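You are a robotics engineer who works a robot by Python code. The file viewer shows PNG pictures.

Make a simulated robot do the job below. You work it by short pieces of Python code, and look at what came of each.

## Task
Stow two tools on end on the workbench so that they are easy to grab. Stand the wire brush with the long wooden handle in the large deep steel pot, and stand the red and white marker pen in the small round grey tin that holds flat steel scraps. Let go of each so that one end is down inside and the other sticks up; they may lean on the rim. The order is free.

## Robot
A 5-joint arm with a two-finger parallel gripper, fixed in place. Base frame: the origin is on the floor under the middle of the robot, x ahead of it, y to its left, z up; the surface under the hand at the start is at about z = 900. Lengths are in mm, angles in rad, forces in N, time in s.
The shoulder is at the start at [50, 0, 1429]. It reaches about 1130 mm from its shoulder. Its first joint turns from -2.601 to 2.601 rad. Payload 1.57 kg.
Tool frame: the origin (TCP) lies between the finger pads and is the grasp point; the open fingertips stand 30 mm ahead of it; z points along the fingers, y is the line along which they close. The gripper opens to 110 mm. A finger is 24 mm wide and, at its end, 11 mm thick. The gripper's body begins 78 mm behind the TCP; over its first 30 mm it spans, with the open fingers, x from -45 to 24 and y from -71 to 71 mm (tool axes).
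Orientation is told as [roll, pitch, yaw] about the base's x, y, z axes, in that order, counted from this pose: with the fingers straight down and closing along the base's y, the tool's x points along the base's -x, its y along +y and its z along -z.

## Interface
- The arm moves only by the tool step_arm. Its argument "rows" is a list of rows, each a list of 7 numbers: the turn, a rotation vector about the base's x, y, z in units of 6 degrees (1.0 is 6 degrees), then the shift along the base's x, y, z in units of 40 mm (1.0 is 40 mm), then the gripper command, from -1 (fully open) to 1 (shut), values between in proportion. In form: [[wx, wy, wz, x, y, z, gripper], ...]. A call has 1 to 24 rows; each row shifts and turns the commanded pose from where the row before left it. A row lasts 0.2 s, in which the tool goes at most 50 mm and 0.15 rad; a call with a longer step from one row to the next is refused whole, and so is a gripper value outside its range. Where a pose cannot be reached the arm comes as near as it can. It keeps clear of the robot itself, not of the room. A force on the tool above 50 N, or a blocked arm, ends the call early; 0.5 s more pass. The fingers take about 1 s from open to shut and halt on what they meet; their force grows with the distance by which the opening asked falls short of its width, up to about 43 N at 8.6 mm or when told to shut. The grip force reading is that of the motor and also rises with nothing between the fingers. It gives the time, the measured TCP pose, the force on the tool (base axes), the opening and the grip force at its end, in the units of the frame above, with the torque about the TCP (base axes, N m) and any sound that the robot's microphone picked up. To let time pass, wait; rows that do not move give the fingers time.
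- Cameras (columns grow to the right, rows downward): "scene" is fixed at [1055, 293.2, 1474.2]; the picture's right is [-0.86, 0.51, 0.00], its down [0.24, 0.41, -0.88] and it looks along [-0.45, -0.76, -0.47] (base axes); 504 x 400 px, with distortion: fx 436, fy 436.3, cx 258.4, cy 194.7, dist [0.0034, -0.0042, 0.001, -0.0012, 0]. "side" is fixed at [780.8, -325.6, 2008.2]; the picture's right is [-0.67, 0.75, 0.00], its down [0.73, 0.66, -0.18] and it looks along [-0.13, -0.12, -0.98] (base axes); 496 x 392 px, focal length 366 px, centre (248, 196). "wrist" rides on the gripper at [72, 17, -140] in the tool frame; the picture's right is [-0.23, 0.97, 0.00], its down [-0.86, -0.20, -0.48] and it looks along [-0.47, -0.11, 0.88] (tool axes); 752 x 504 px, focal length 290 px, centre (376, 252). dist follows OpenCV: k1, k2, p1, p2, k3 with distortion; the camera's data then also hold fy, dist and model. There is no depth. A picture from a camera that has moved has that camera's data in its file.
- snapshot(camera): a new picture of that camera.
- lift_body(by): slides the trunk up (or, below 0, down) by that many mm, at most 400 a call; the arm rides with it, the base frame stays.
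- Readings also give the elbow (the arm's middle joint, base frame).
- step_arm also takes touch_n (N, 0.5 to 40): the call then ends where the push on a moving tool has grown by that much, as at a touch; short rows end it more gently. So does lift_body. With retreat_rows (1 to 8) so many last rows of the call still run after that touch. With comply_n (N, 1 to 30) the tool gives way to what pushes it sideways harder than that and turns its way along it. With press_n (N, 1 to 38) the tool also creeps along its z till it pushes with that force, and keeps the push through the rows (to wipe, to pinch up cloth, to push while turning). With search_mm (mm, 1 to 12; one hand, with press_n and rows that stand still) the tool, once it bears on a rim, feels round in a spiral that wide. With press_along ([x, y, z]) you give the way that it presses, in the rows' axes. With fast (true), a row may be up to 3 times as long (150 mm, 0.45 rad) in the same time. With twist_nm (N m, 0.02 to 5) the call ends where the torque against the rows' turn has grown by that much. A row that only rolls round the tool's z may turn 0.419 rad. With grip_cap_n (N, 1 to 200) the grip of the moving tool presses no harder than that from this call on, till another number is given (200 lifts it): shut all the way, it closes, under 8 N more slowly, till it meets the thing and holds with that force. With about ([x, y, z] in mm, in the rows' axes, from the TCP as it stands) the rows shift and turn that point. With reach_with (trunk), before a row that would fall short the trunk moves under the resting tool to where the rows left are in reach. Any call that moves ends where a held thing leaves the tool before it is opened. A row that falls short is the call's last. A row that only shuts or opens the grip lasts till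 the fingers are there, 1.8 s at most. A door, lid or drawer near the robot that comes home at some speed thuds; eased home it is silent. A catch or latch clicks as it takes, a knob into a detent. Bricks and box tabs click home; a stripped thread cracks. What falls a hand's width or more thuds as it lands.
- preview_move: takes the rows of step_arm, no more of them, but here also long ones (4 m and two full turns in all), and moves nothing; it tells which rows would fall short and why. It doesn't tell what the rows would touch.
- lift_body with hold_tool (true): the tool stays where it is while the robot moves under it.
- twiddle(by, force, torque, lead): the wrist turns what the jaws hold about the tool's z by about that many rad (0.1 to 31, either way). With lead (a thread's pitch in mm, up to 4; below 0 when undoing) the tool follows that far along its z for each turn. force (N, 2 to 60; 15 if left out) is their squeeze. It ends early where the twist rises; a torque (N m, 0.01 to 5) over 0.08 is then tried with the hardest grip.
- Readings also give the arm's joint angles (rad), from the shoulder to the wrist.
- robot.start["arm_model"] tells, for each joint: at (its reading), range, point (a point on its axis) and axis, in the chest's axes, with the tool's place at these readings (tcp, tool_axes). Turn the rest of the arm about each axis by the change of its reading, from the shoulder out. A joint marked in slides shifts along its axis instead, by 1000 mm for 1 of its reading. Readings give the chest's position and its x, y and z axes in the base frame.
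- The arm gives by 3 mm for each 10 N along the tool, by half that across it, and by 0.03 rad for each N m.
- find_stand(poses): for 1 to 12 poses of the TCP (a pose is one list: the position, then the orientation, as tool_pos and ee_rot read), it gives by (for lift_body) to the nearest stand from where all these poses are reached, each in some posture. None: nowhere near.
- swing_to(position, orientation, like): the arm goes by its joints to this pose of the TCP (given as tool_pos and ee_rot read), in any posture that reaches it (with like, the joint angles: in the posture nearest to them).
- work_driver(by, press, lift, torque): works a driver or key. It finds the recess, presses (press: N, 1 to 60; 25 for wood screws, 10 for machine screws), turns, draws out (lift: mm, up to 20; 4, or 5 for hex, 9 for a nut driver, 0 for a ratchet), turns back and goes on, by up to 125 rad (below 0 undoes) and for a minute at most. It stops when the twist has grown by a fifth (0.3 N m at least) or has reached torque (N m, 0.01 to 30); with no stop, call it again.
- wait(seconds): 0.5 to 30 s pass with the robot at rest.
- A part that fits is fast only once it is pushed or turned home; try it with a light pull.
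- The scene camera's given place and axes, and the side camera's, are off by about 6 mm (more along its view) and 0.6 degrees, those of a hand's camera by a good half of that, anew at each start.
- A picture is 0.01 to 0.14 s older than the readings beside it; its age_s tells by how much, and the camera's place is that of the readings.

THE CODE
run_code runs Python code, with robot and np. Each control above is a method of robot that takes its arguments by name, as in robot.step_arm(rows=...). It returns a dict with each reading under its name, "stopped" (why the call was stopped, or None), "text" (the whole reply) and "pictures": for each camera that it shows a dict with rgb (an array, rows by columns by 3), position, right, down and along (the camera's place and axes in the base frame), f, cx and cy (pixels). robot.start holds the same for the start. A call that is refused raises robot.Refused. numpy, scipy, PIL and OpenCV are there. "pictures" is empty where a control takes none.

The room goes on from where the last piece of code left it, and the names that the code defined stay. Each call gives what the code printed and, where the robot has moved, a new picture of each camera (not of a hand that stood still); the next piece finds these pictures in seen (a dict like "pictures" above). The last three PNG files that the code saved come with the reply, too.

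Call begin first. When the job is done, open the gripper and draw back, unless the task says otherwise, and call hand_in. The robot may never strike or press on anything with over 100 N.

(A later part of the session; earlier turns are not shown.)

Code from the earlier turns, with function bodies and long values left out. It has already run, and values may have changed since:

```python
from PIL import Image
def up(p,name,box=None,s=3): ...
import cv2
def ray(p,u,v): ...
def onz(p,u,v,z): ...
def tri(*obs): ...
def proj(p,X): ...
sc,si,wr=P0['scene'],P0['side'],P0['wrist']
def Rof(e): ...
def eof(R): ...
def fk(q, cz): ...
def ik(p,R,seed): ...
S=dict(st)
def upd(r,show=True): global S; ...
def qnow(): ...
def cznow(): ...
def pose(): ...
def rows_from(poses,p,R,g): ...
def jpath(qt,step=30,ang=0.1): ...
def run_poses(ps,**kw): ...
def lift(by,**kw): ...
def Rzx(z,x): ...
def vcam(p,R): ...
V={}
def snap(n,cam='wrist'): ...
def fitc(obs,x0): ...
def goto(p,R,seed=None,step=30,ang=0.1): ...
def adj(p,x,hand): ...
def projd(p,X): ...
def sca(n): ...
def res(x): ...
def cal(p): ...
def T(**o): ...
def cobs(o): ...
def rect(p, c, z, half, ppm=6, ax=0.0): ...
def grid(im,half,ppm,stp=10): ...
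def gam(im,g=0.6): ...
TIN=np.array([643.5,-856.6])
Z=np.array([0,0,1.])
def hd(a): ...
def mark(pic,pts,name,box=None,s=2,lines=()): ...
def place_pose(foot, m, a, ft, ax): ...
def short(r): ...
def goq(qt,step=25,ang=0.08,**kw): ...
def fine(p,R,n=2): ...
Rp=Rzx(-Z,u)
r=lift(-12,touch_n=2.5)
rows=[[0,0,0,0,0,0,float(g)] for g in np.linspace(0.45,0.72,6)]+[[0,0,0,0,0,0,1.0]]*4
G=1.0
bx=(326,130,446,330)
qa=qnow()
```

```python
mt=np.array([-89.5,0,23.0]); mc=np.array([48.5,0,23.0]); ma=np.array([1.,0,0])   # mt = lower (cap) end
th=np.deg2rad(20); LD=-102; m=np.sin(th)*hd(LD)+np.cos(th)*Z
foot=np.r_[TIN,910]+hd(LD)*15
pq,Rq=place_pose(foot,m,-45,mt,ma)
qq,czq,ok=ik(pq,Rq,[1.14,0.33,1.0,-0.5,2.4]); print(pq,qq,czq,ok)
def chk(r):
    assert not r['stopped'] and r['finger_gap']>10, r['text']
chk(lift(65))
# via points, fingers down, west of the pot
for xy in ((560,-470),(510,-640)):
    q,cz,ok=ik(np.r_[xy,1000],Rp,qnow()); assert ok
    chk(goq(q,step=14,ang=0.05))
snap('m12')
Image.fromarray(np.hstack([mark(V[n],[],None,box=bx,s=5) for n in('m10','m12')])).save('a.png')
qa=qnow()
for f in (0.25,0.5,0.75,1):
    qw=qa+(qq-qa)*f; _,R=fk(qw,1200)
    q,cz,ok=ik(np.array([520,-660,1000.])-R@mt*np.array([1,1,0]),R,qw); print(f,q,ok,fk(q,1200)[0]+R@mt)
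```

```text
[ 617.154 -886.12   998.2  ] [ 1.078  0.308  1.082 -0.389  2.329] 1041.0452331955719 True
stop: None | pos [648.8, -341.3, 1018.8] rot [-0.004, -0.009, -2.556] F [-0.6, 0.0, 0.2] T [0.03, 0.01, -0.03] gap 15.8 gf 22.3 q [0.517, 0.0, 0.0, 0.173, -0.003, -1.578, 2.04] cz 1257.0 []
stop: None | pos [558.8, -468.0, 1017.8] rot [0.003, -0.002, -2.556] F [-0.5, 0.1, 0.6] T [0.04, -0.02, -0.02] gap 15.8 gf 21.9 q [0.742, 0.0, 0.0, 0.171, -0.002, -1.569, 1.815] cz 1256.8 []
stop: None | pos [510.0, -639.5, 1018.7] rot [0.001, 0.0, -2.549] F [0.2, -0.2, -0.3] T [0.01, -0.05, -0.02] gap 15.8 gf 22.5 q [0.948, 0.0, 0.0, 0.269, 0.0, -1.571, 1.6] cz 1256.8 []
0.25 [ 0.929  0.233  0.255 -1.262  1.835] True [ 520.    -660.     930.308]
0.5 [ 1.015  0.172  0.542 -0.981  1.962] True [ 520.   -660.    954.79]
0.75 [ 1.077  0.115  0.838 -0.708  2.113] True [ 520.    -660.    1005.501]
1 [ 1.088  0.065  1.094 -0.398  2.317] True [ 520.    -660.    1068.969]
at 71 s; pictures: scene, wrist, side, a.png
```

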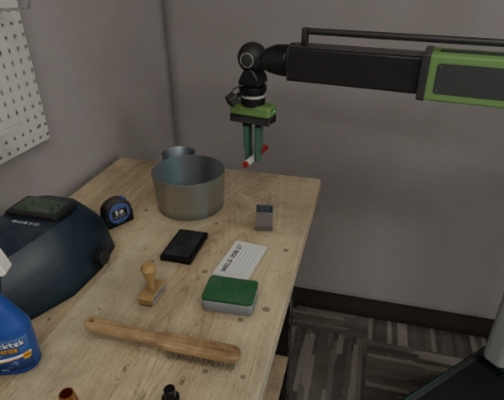

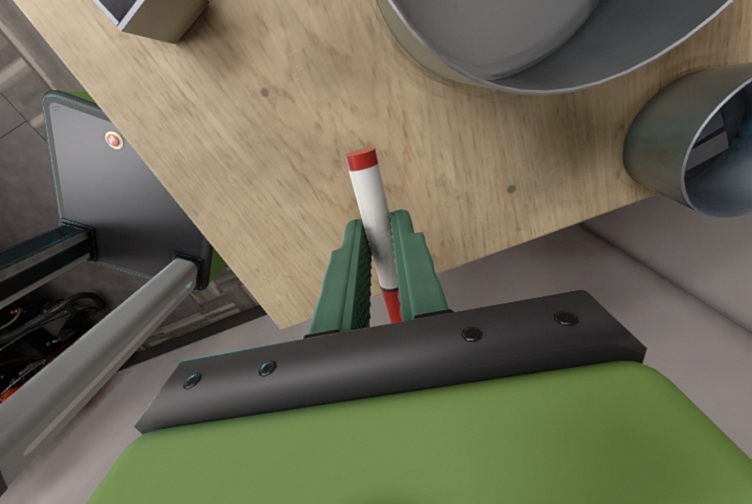

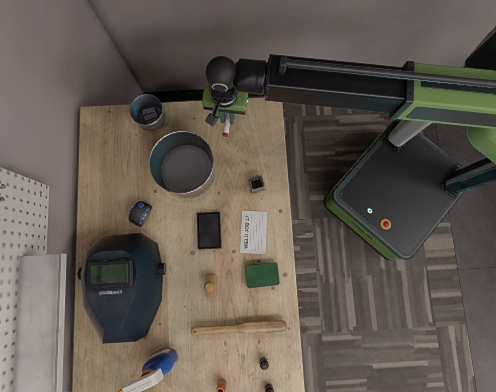

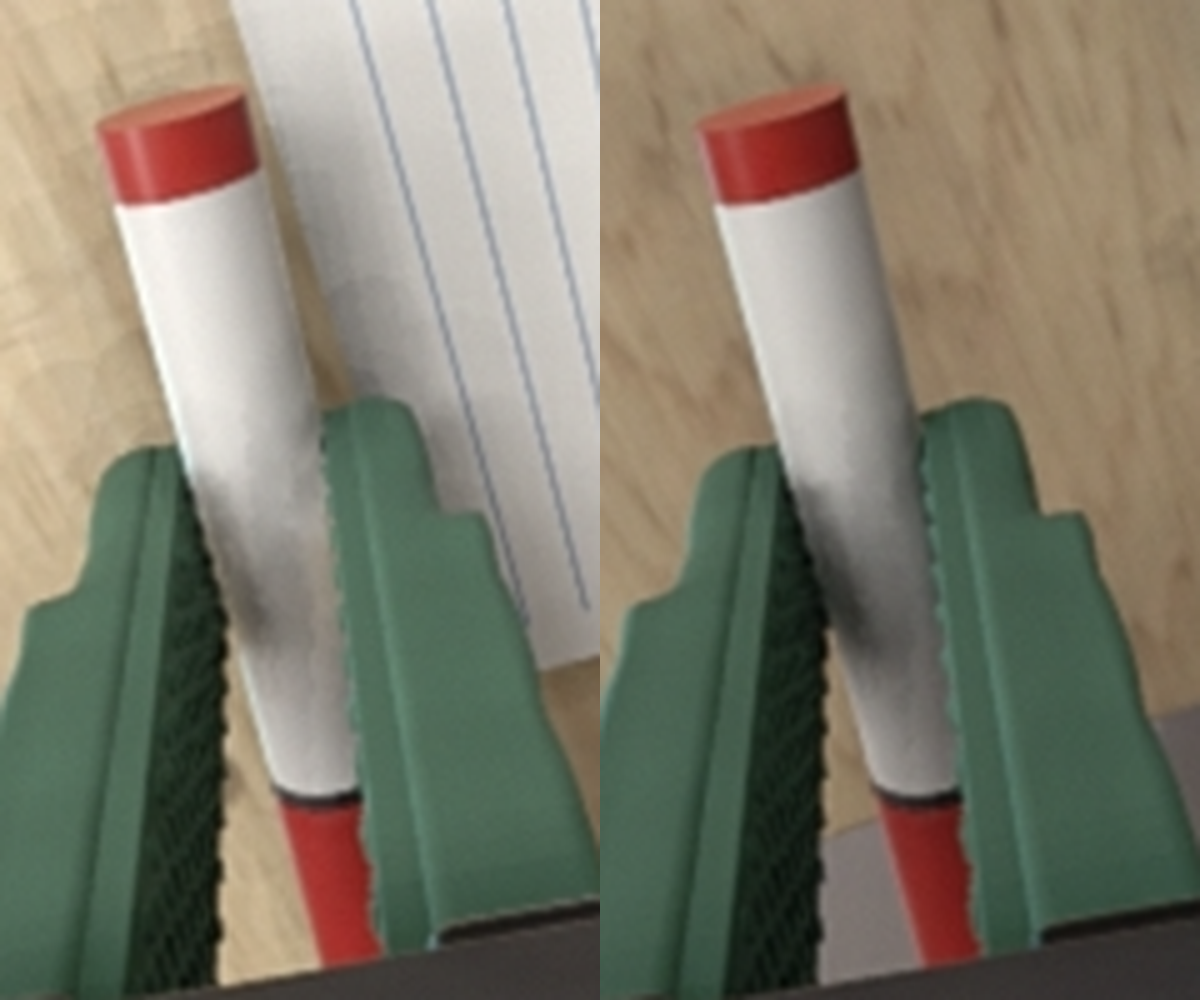

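```python
for f in (0.25,0.5,0.75,1):
    qw=qa+(qq-qa)*f; _,R=fk(qw,1200)
    q,cz,ok=ik(np.array([510,-650,1000.]),R,qw); assert ok
    chk(goq(q,step=12,ang=0.04))
    p,R=pose(); fz=(p+R@mt)[2]; print('foot',p+R@mt)
    if fz>1030: chk(lift(1010-fz))
snap('m13')
Image.fromarray(np.hstack([mark(V[n],[],None,box=bx,s=5) for n in('m10','m13')])).save('a.png')
p,R=pose()
a=mark(snap('s13','scene'),[p+R@mt,p+R@mc],None,box=(200,80,320,200),s=7)
b=mark(snap('i13','side'),[p+R@mt,p+R@mc],None,box=(160,50,280,170),s=7)
Image.fromarray(np.hstack([a,b])).save('b.png')
```

```text
stop: None | pos [508.4, -650.1, 1037.7] rot [0.235, 0.333, -2.765] F [-0.8, -0.2, -0.3] T [0.01, 0.02, -0.04] gap 15.8 gf 22.7 q [1.04, 0.0, 0.0, 0.206, 0.293, -1.288, 1.724] cz 1256.5 []
foot [ 438.513 -683.497  987.305]
stop: None | pos [509.8, -648.5, 1086.7] rot [0.333, 0.717, -3.017] F [0.0, 0.7, -1.7] T [0.04, -0.02, -0.01] gap 15.8 gf 22.5 q [1.096, 0.0, 0.0, 0.145, 0.585, -1.025, 1.878] cz 1257.2 []
foot [ 457.967 -662.569 1011.503]
stop: None | pos [509.5, -648.6, 1152.3] rot [0.106, 1.119, 2.748] F [-0.3, -0.4, -0.3] T [0.01, 0.0, 0.0] gap 15.8 gf 23.0 q [1.108, 0.0, 0.0, 0.089, 0.864, -0.731, 2.086] cz 1255.6 []
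foot [ 491.483 -643.753 1061.795]
stop: None | pos [508.0, -649.2, 1101.2] rot [0.102, 1.11, 2.748] F [-0.4, -1.3, -0.2] T [-0.02, -0.01, 0.0] gap 15.8 gf 23.1 q [1.108, 0.0, 0.0, 0.089, 0.853, -0.735, 2.094] cz 1206.9 []
stop: None | pos [510.1, -650.5, 1162.6] rot [-1.032, 1.23, 1.354] F [0.5, 0.1, 0.4] T [0.01, 0.01, -0.02] gap 15.8 gf 21.5 q [1.047, 0.0, 0.0, 0.051, 1.061, -0.36, 2.347] cz 1204.7 []
foot [ 533.422 -636.395 1074.303]
stop: None | pos [509.5, -650.1, 1100.1] rot [-1.022, 1.229, 1.361] F [-0.2, -0.5, 0.3] T [0.03, 0.0, -0.01] gap 15.8 gf 22.6 q [1.047, 0.0, 0.0, 0.051, 1.052, -0.361, 2.356] cz 1141.9 []
at 86 s; pictures: scene, wrist, side, a.png, b.png
```

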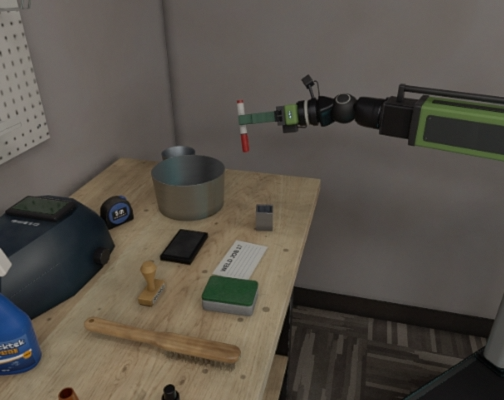

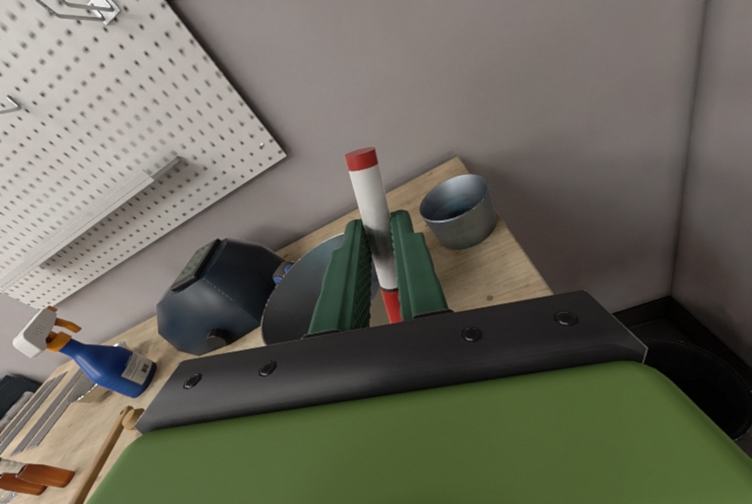

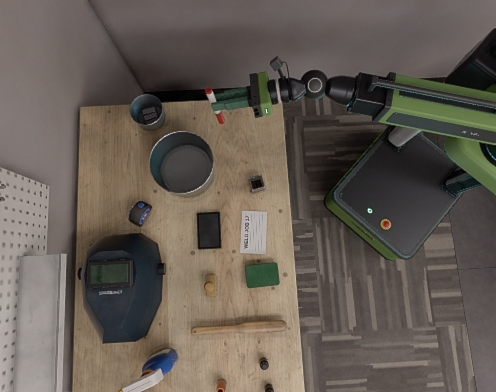

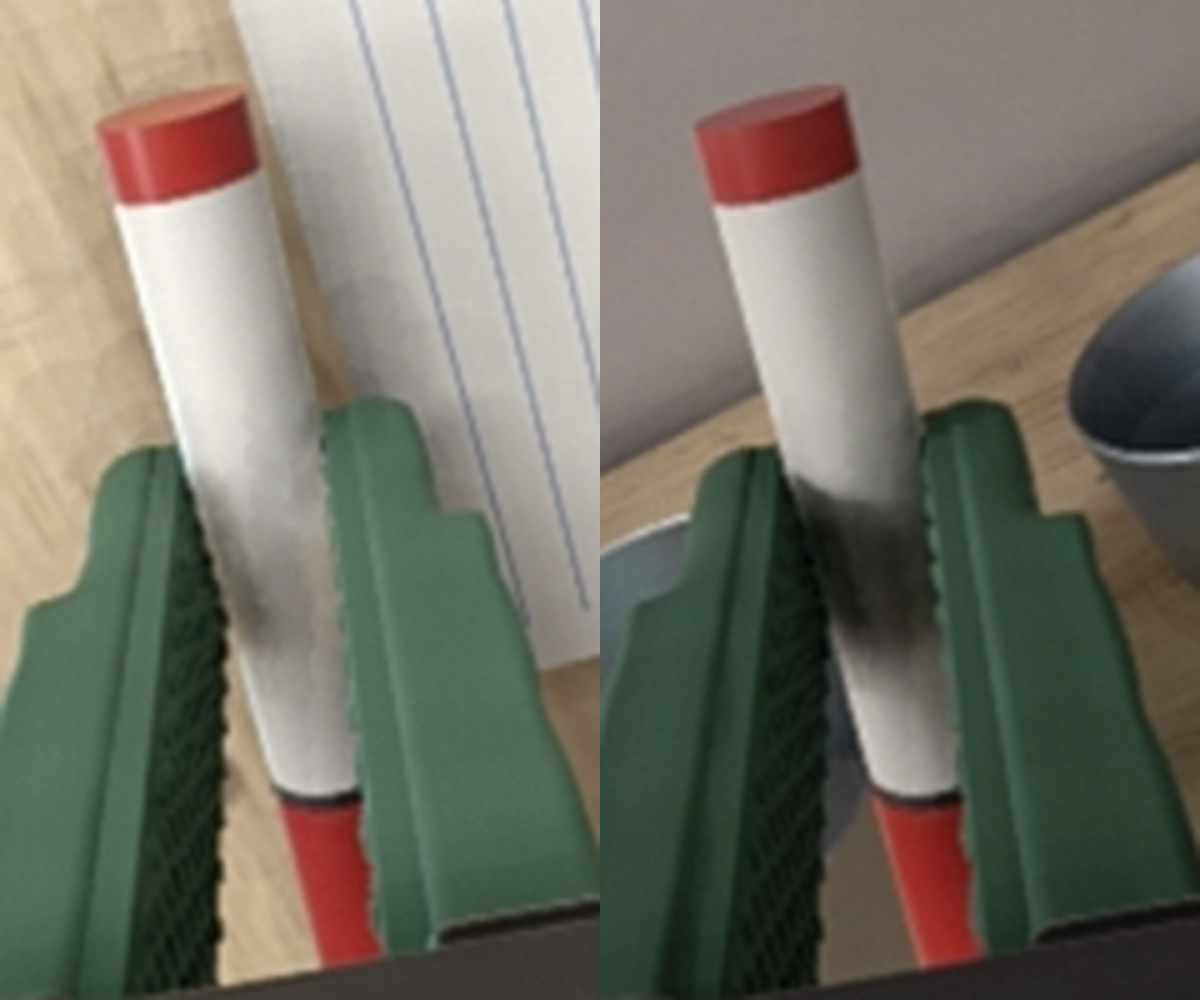

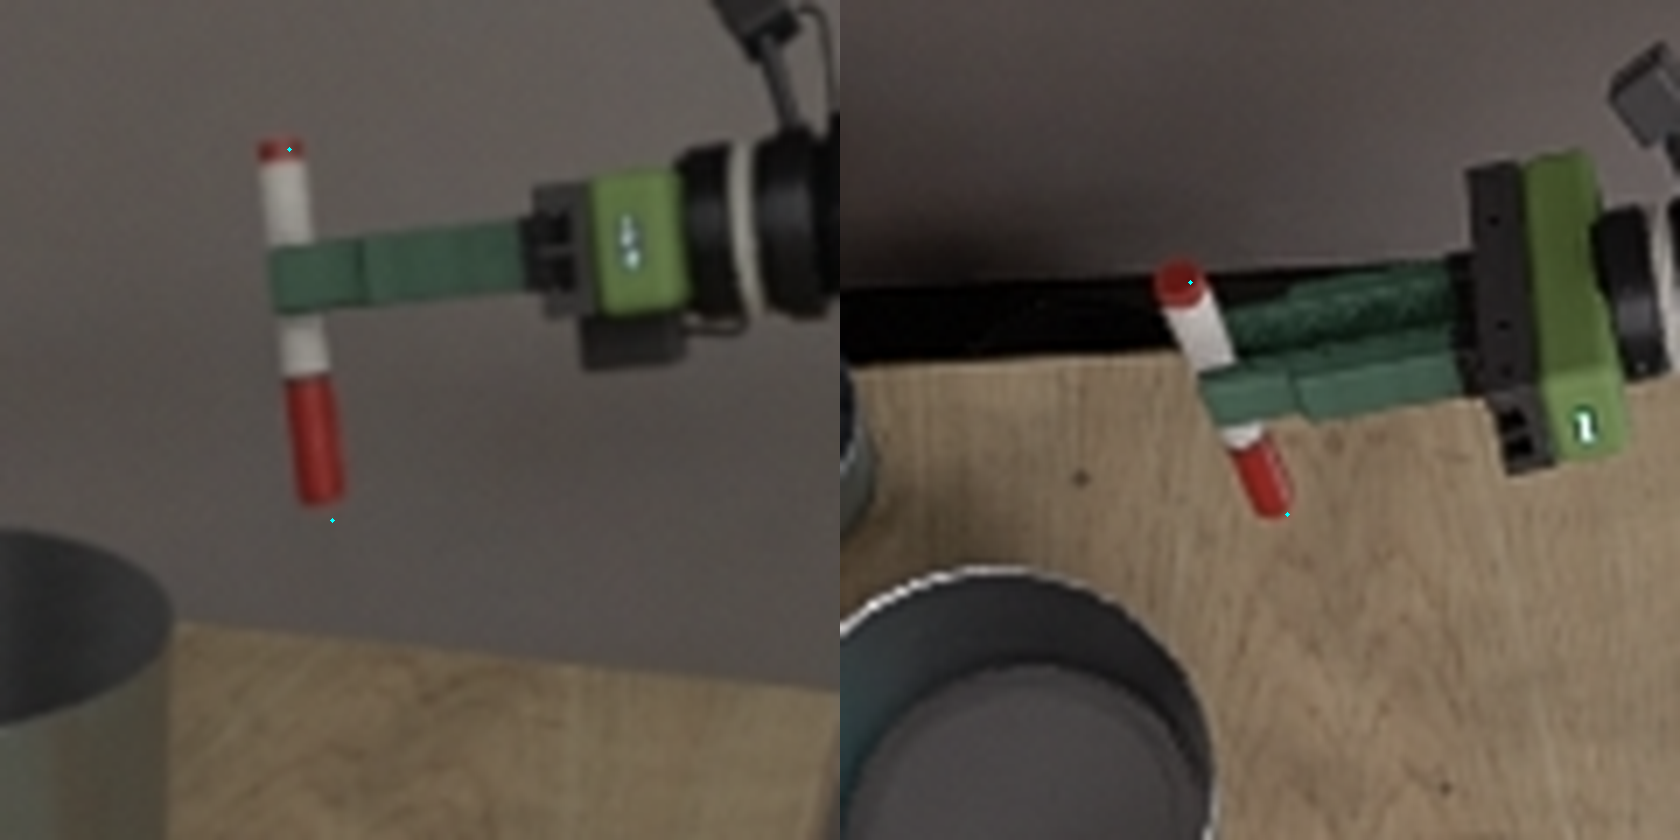

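```python
chk(goq(qq,step=12,ang=0.04))
fine(pq,Rq)
p,R=pose(); chk(lift(975-(p+R@mt)[2]))
def circ(c,z,r,n=36): return [np.r_[c+r*np.array([np.cos(a),np.sin(a)]),z] for a in np.linspace(0,2*np.pi,n,endpoint=False)]
def looktin(tag):
    p,R=pose(); f=p+R@mt; print('foot',f,'rel',f[:2]-TIN,'axis',R@ma)
    pts=[f,p+R@mc]+circ(TIN,961.4,49.5,24)
    a=mark(snap('s'+tag,'scene'),pts,None,box=(140,90,220,180),s=10)
    b=mark(snap('i'+tag,'side'),pts,None,box=(105,55,195,145),s=10)
    Image.fromarray(np.hstack([a,b])).save('b.png')
    mark(snap('w'+tag),pts,'a.png',box=(260,130,520,350),s=4)
looktin('14')
```

```text
stop: None | pos [615.4, -884.6, 1099.0] rot [-1.045, 1.221, 1.344] F [0.4, 0.0, 0.4] T [0.03, -0.03, -0.01] gap 15.8 gf 22.3 q [1.079, 0.0, 0.0, 0.307, 1.103, -0.391, 2.313] cz 1138.6 []
stop: None | pos [618.4, -886.8, 1097.9] rot [-1.014, 1.219, 1.362] F [0.4, -1.0, -0.2] T [0.02, -0.01, 0.04] gap 15.8 gf 22.1 q [1.075, 0.0, 0.0, 0.309, 1.059, -0.384, 2.353] cz 1141.4 []
stop: None | pos [615.9, -885.7, 1099.0] rot [-1.028, 1.218, 1.357] F [-1.0, -0.6, -0.5] T [-0.02, -0.02, 0.02] gap 15.8 gf 22.7 q [1.079, 0.0, 0.0, 0.309, 1.086, -0.393, 2.33] cz 1141.4 []
stop: None | pos [615.5, -885.6, 1061.8] rot [-1.04, 1.222, 1.347] F [0.4, -0.5, 0.3] T [0.0, 0.0, -0.01] gap 15.8 gf 22.8 q [1.079, 0.0, 0.0, 0.307, 1.098, -0.391, 2.316] cz 1103.4 []
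foot [ 639.201 -870.846  973.71 ] rel [ -4.299 -14.246] axis [-0.076 -0.333  0.94 ]
at 93 s; pictures: scene, wrist, side, b.png, a.png
```

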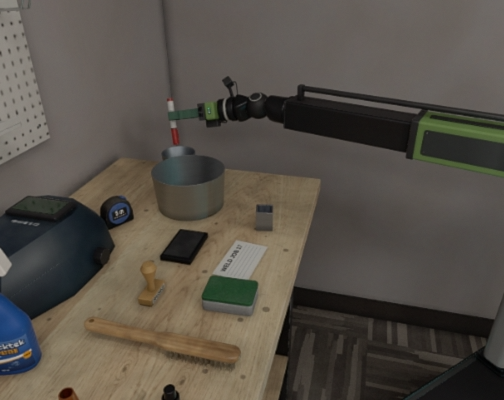

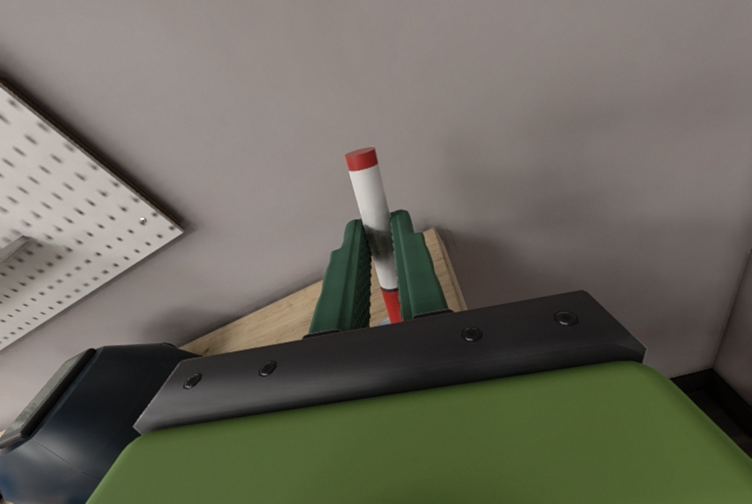

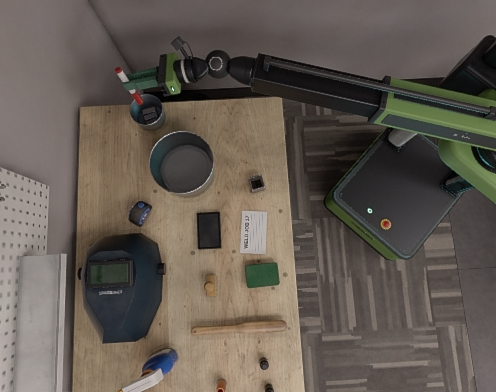

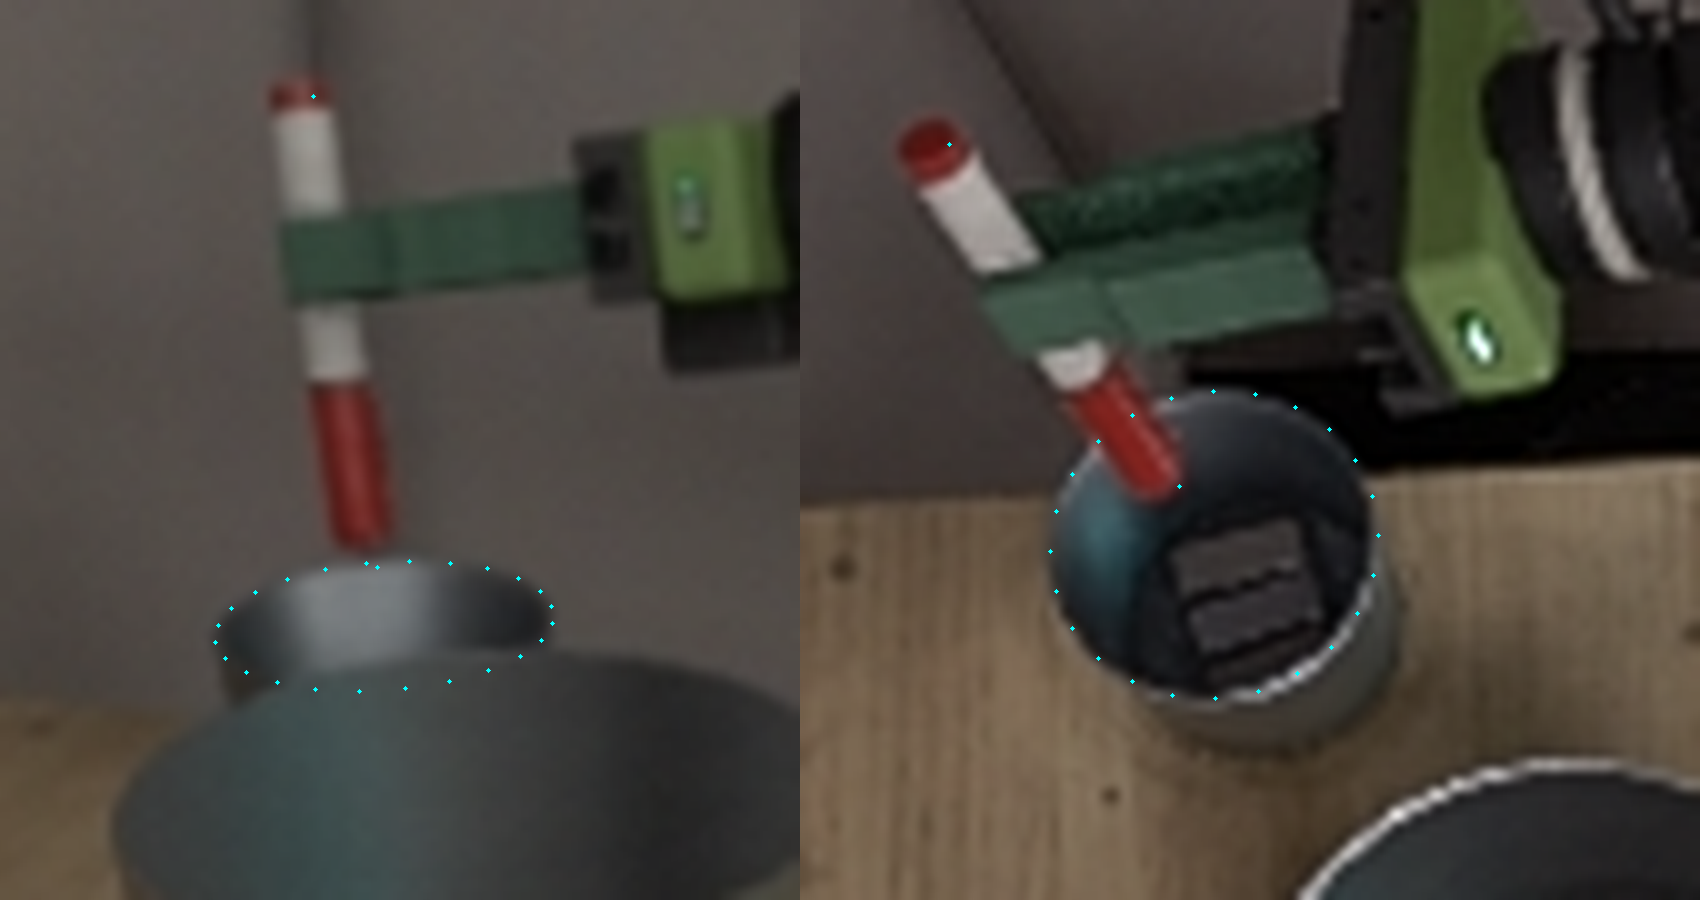

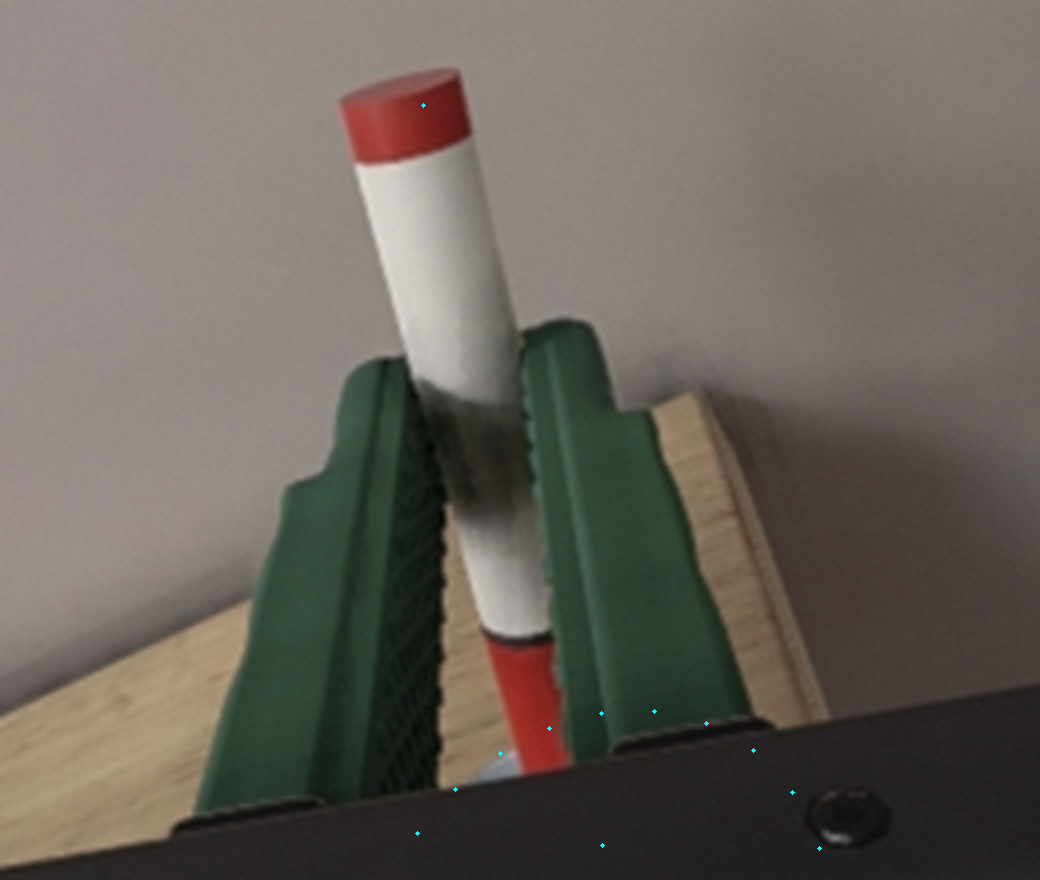

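```python
p,R=pose()
F,e1=tri((cal(V['s14']),140+36.2,90+54.4),(cal(V['i14']),105+35.9,55+48.2))
Tp,e2=tri((cal(V['s14']),140+30.0,90+8.8),(cal(V['i14']),105+13.4,55+14.6))
print(F,e1,Tp,e2,np.linalg.norm(Tp-F),R.T@(F-p),R.T@(Tp-p))
mt=(R.T@(F-p))*0.7+0.3*mt; mc=(R.T@(Tp-p))*0.7+0.3*mc
print(mt,mc)
foot=np.r_[TIN,910]+hd(LD)*13
pq=foot-Rq@mt
fine(pq,Rq)
p,R=pose(); r=lift(922-(p+R@mt)[2],touch_n=2.5)
looktin('15')
```

```text
[ 643.039 -872.349  981.075] [0.3, 0.3] [ 632.286 -917.504 1106.159] [0.0, 0.0] 133.4189433331606 [-82.369  -3.737  25.533] [51.046 -2.751 25.575]
[-84.508  -2.616  24.773] [50.282 -1.926 24.802]
stop: None | pos [616.9, -883.2, 1060.9] rot [-1.023, 1.219, 1.365] F [-0.3, -0.2, 0.6] T [-0.04, -0.03, -0.01] gap 15.8 gf 22.0 q [1.077, 0.0, 0.0, 0.305, 1.082, -0.391, 2.33] cz 1103.6 []
stop: None | pos [613.8, -883.5, 1060.7] rot [-1.027, 1.219, 1.359] F [0.6, 0.1, -0.6] T [0.0, -0.02, -0.02] gap 15.8 gf 22.9 q [1.079, 0.0, 0.0, 0.305, 1.089, -0.393, 2.323] cz 1103.6 []
stop: None | pos [614.7, -882.6, 1006.8] rot [-1.001, 1.224, 1.38] F [0.7, -0.6, 0.2] T [-0.01, 0.01, -0.01] gap 15.8 gf 22.2 q [1.077, 0.0, 0.0, 0.304, 1.063, -0.387, 2.342] cz 1049.8 []
foot [ 640.023 -868.928  923.529] rel [ -3.477 -12.328] axis [-0.064 -0.334  0.94 ]
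at 99 s; pictures: scene, wrist, side, b.png, a.png
```

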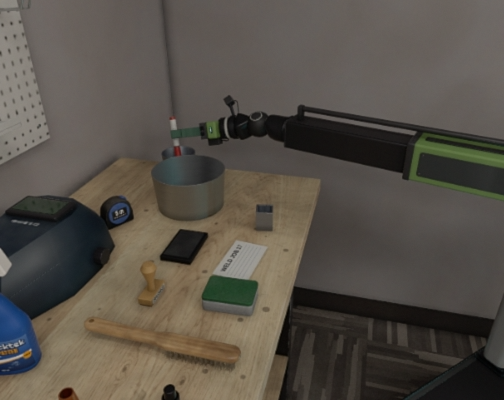

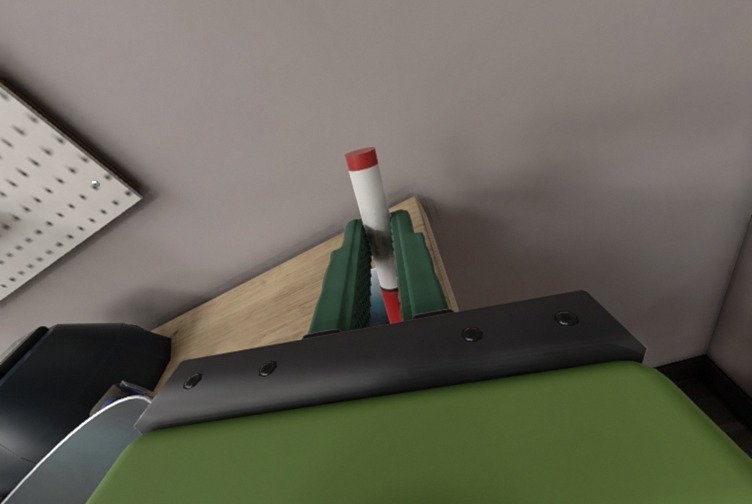

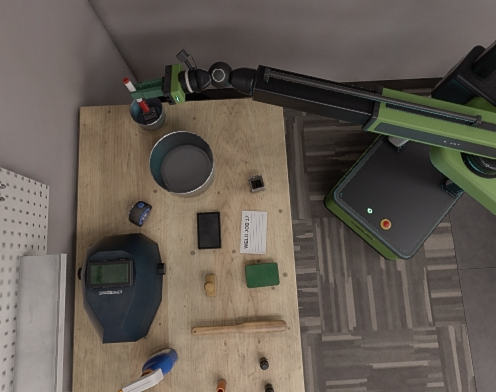

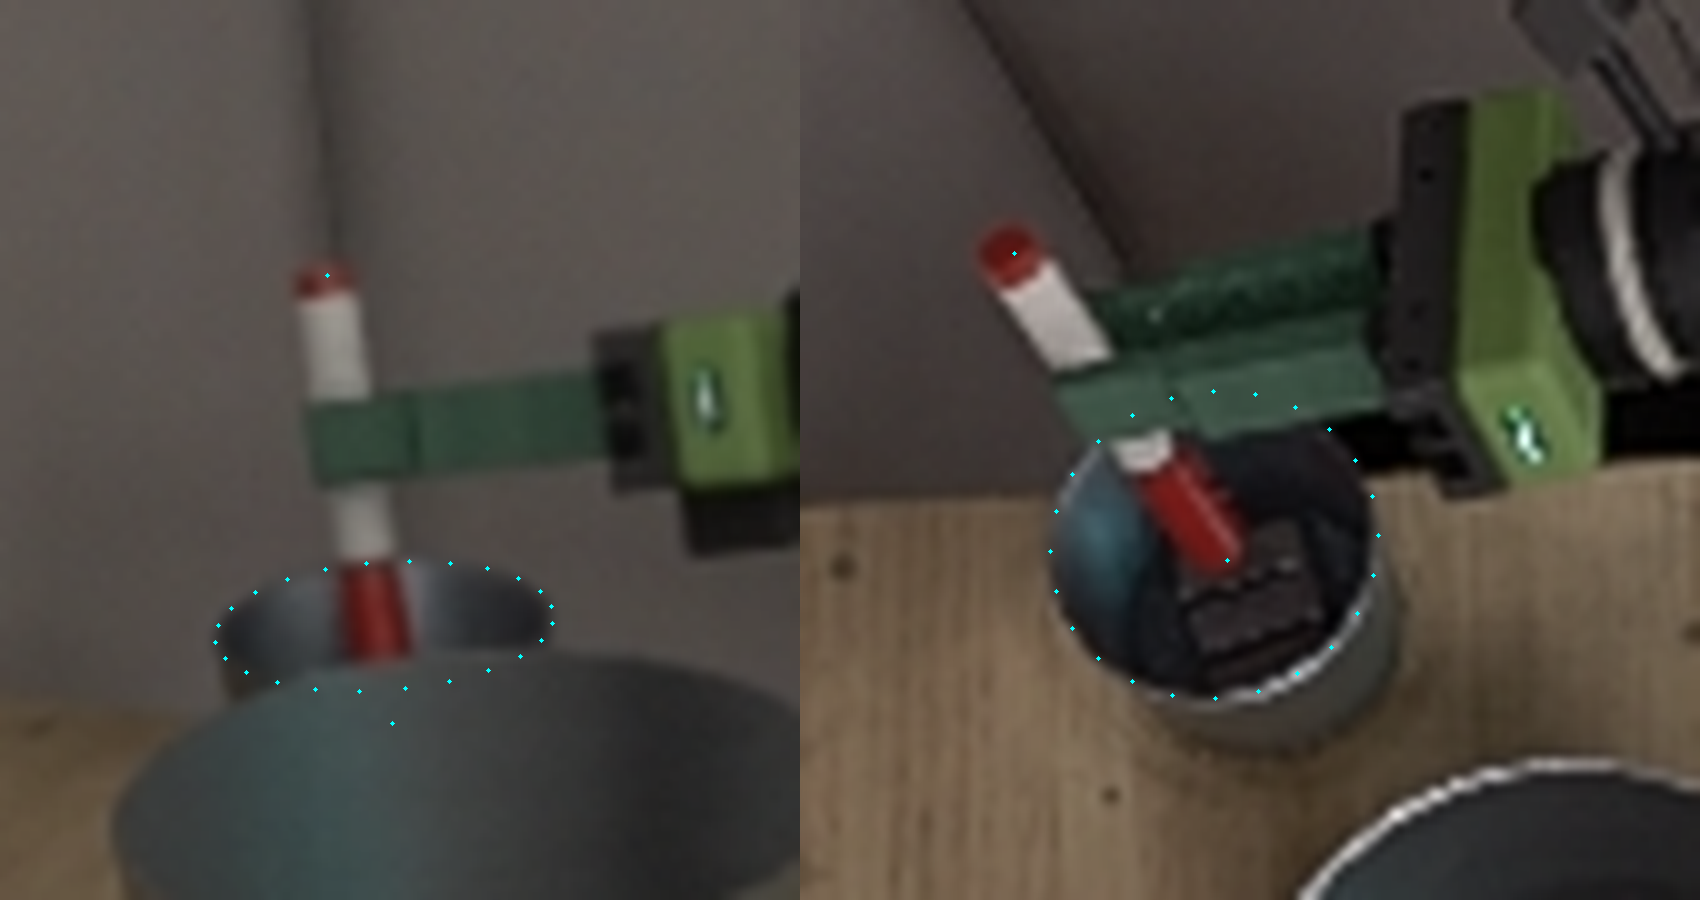

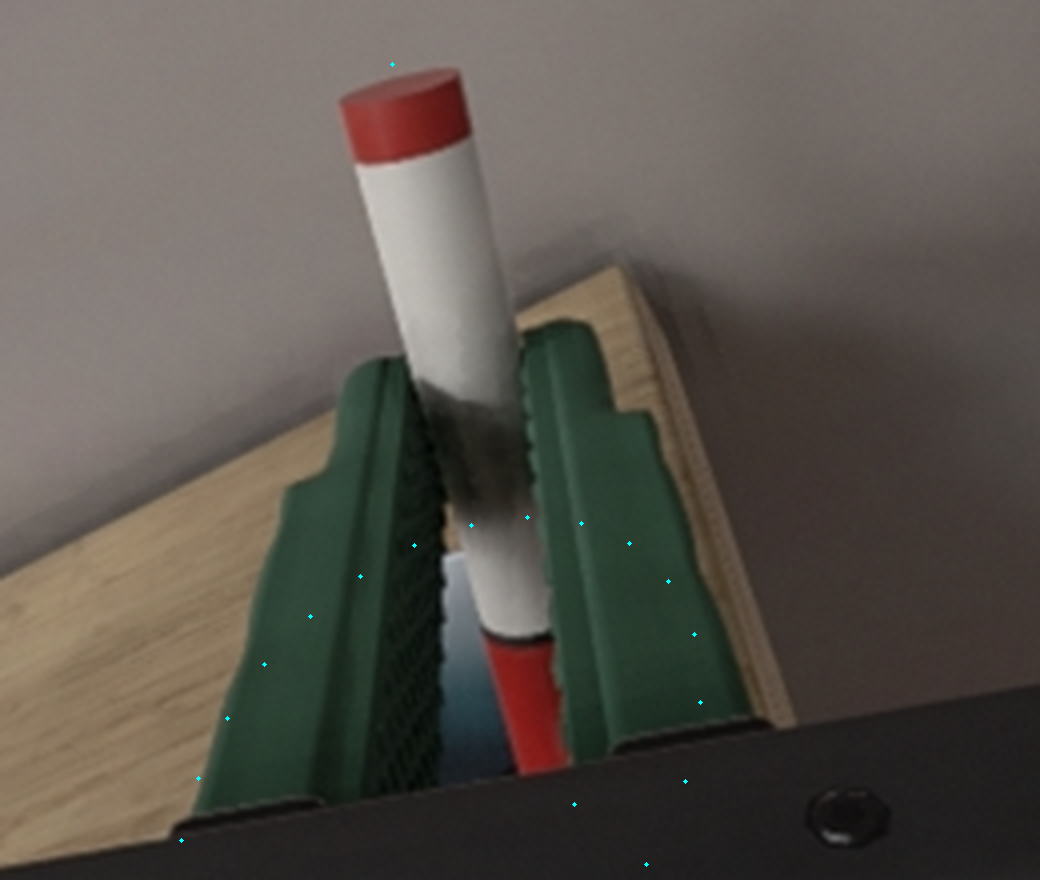

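```python
foot=np.r_[TIN,910]+hd(LD)*18
pq=foot-Rq@mt
fine(pq,Rq)
p,R=pose(); r=lift(905-(p+R@mt)[2],touch_n=1.5)
upd(robot.wait(seconds=0.6))
looktin('16')
```

```text
stop: None | pos [613.6, -888.1, 1005.9] rot [-1.019, 1.225, 1.362] F [-1.0, -0.3, -0.4] T [0.04, -0.01, 0.01] gap 15.8 gf 22.6 q [1.082, 0.0, 0.0, 0.309, 1.08, -0.389, 2.328] cz 1049.8 []
stop: the force on the tool changed by as much as was asked; the commanded pose is now the measured one | pos [612.7, -887.6, 998.2] rot [-1.024, 1.227, 1.357] F [0.0, 0.1, 0.3] T [0.02, 0.0, 0.01] gap 15.8 gf 22.7 q [1.082, 0.0, 0.0, 0.309, 1.087, -0.387, 2.32] cz 1039.8 []
stop: None | pos [613.2, -887.8, 998.4] rot [-1.027, 1.226, 1.352] F [-0.3, -0.2, 1.0] T [-0.02, -0.01, -0.03] gap 15.8 gf 22.3 q [1.08, 0.0, 0.0, 0.309, 1.091, -0.387, 2.318] cz 1039.8 []
foot [ 639.254 -874.531  915.29 ] rel [ -4.246 -17.931] axis [-0.073 -0.33   0.941]
at 102 s; pictures: scene, wrist, side, b.png, a.png
```

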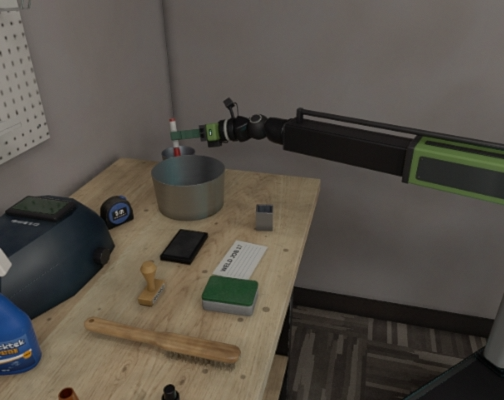

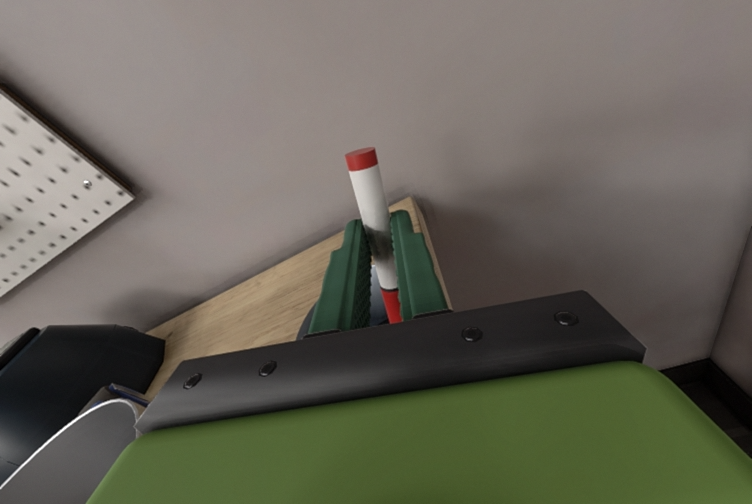

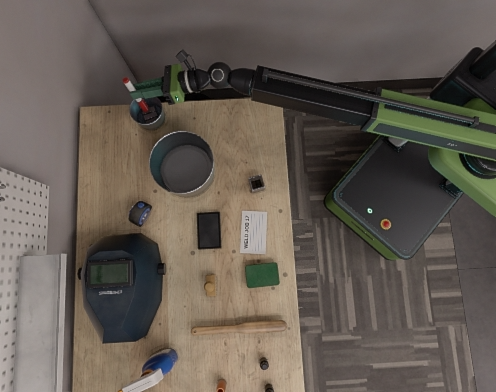

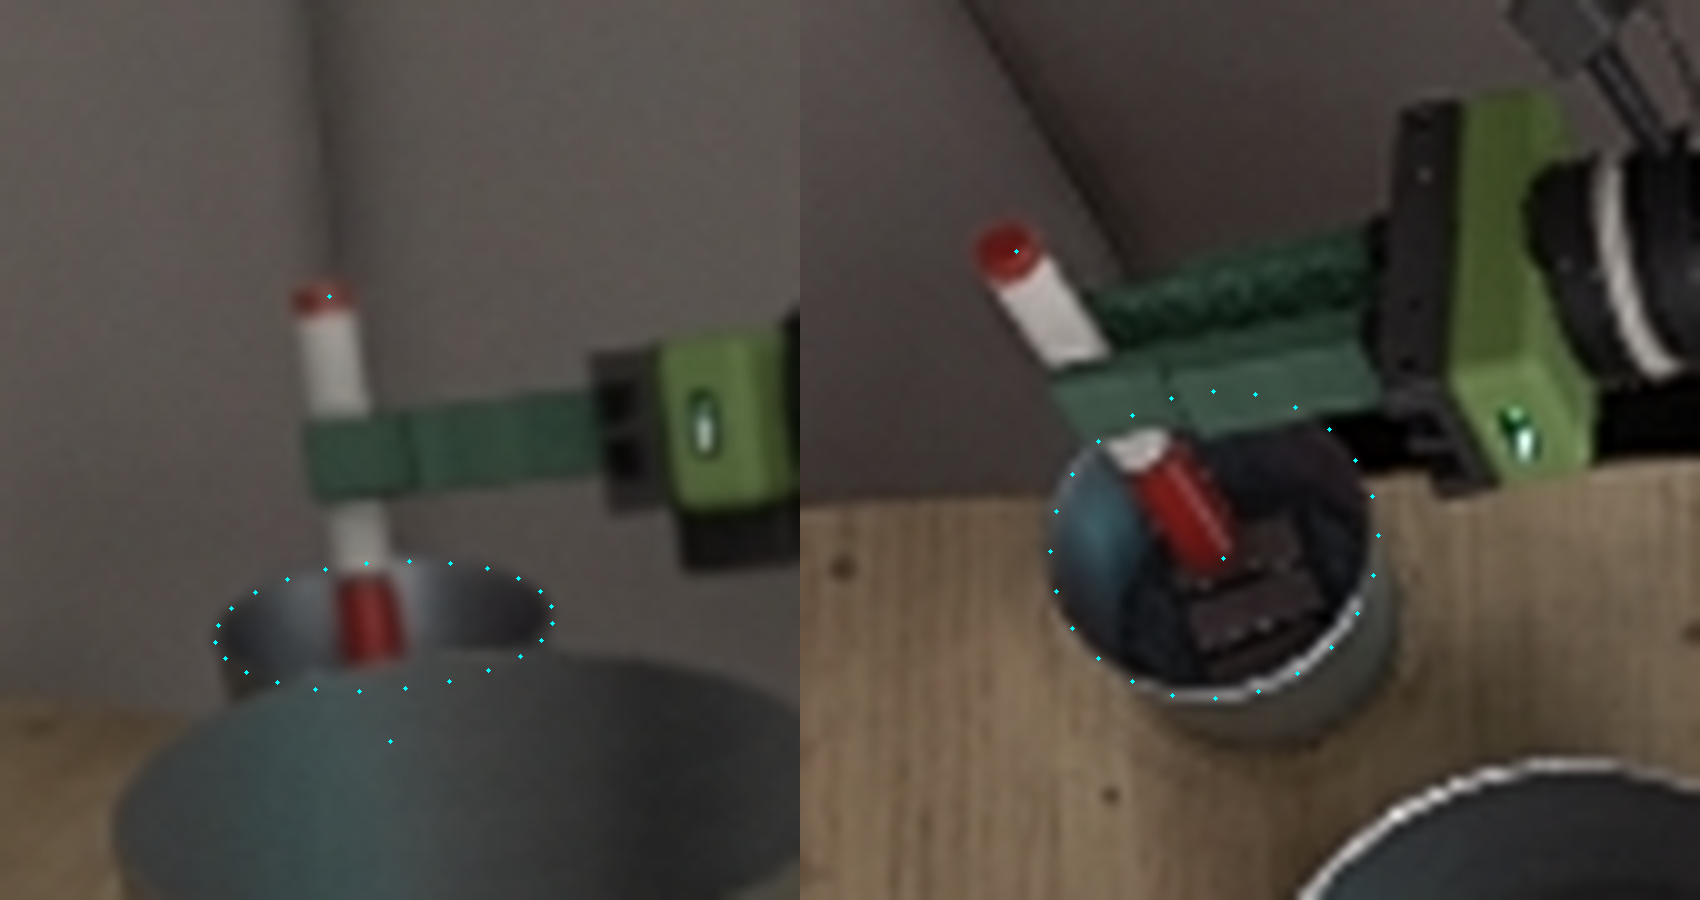

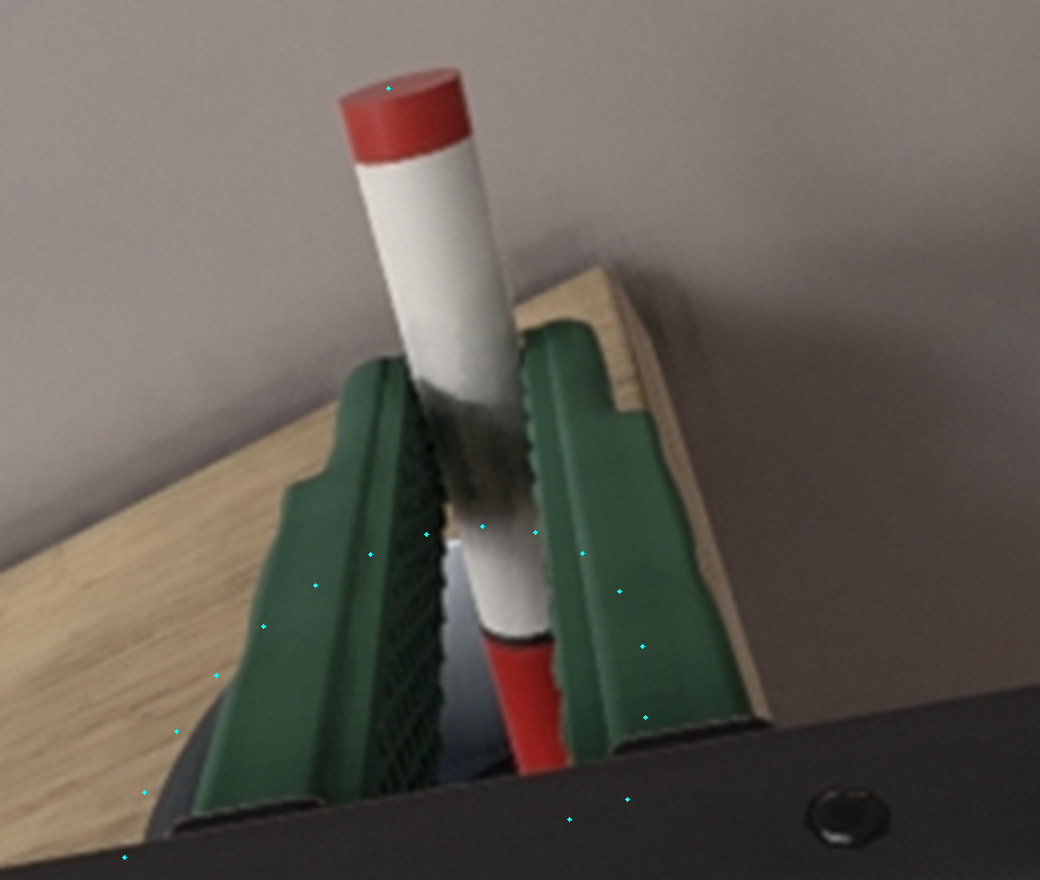

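```python
r=lift(-3,touch_n=2.5)
upd(robot.wait(seconds=0.8))
looktin('17')
def shift(a,b,box):
    A=cv2.cvtColor(a['rgb'],cv2.COLOR_RGB2GRAY).astype(np.float32);B=cv2.cvtColor(b['rgb'],cv2.COLOR_RGB2GRAY).astype(np.float32)
    x0,y0,x1,y1=box; W=np.array([[1,0,x0],[0,1,y0]],np.float32)
    _,W=cv2.findTransformECC(A[y0:y1,x0:x1],B,W,cv2.MOTION_TRANSLATION,None,None,1)
    return W[:,2]-[x0,y0]
for n in ('i14','i15','i16','i17'): print(n,'tin',shift(si,V[n],(130,119,165,131)),'pot',shift(si,V[n],(148,128,216,196)))
```

```text
stop: None | pos [614.4, -888.8, 996.8] rot [-1.023, 1.223, 1.359] F [-0.2, 0.6, 0.2] T [0.03, -0.02, 0.01] gap 15.8 gf 22.3 q [1.08, 0.0, 0.0, 0.309, 1.087, -0.387, 2.323] cz 1038.3 []
stop: None | pos [614.3, -888.8, 996.7] rot [-1.023, 1.226, 1.358] F [-0.1, 1.0, -0.4] T [0.02, -0.02, 0.03] gap 15.8 gf 22.5 q [1.082, 0.0, 0.0, 0.309, 1.086, -0.389, 2.323] cz 1038.3 []
foot [ 640.215 -875.449  913.559] rel [ -3.285 -18.849] axis [-0.071 -0.33   0.941]
Traceback (most recent call last):
  File "code29", line 10, in <module>
    for n in ('i14','i15','i16','i17'): print(n,'tin',shift(si,V[n],(130,119,165,131)),'pot',shift(si,V[n],(148,128,216,196)))
                                                      ~~~~~^^^^^^^^^^^^^^^^^^^^^^^^^^^
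  File "code29", line 8, in shift
    _,W=cv2.findTransformECC(A[y0:y1,x0:x1],B,W,cv2.MOTION_TRANSLATION,None,None,1)
        ~~~~~~~~~~~~~~~~~~~~^^^^^^^^^^^^^^^^^^^^^^^^^^^^^^^^^^^^^^^^^^^^^^^^^^^^^^^
cv2.error: OpenCV(4.12.0) /io/opencv/modules/video/src/ecc.cpp:408: error: (-215:Assertion failed) criteria.type & TermCriteria::COUNT || criteria.type & TermCriteria::EPS in function 'findTransformECC'
at 103 s; pictures: scene, wrist, side, b.png, a.png
```

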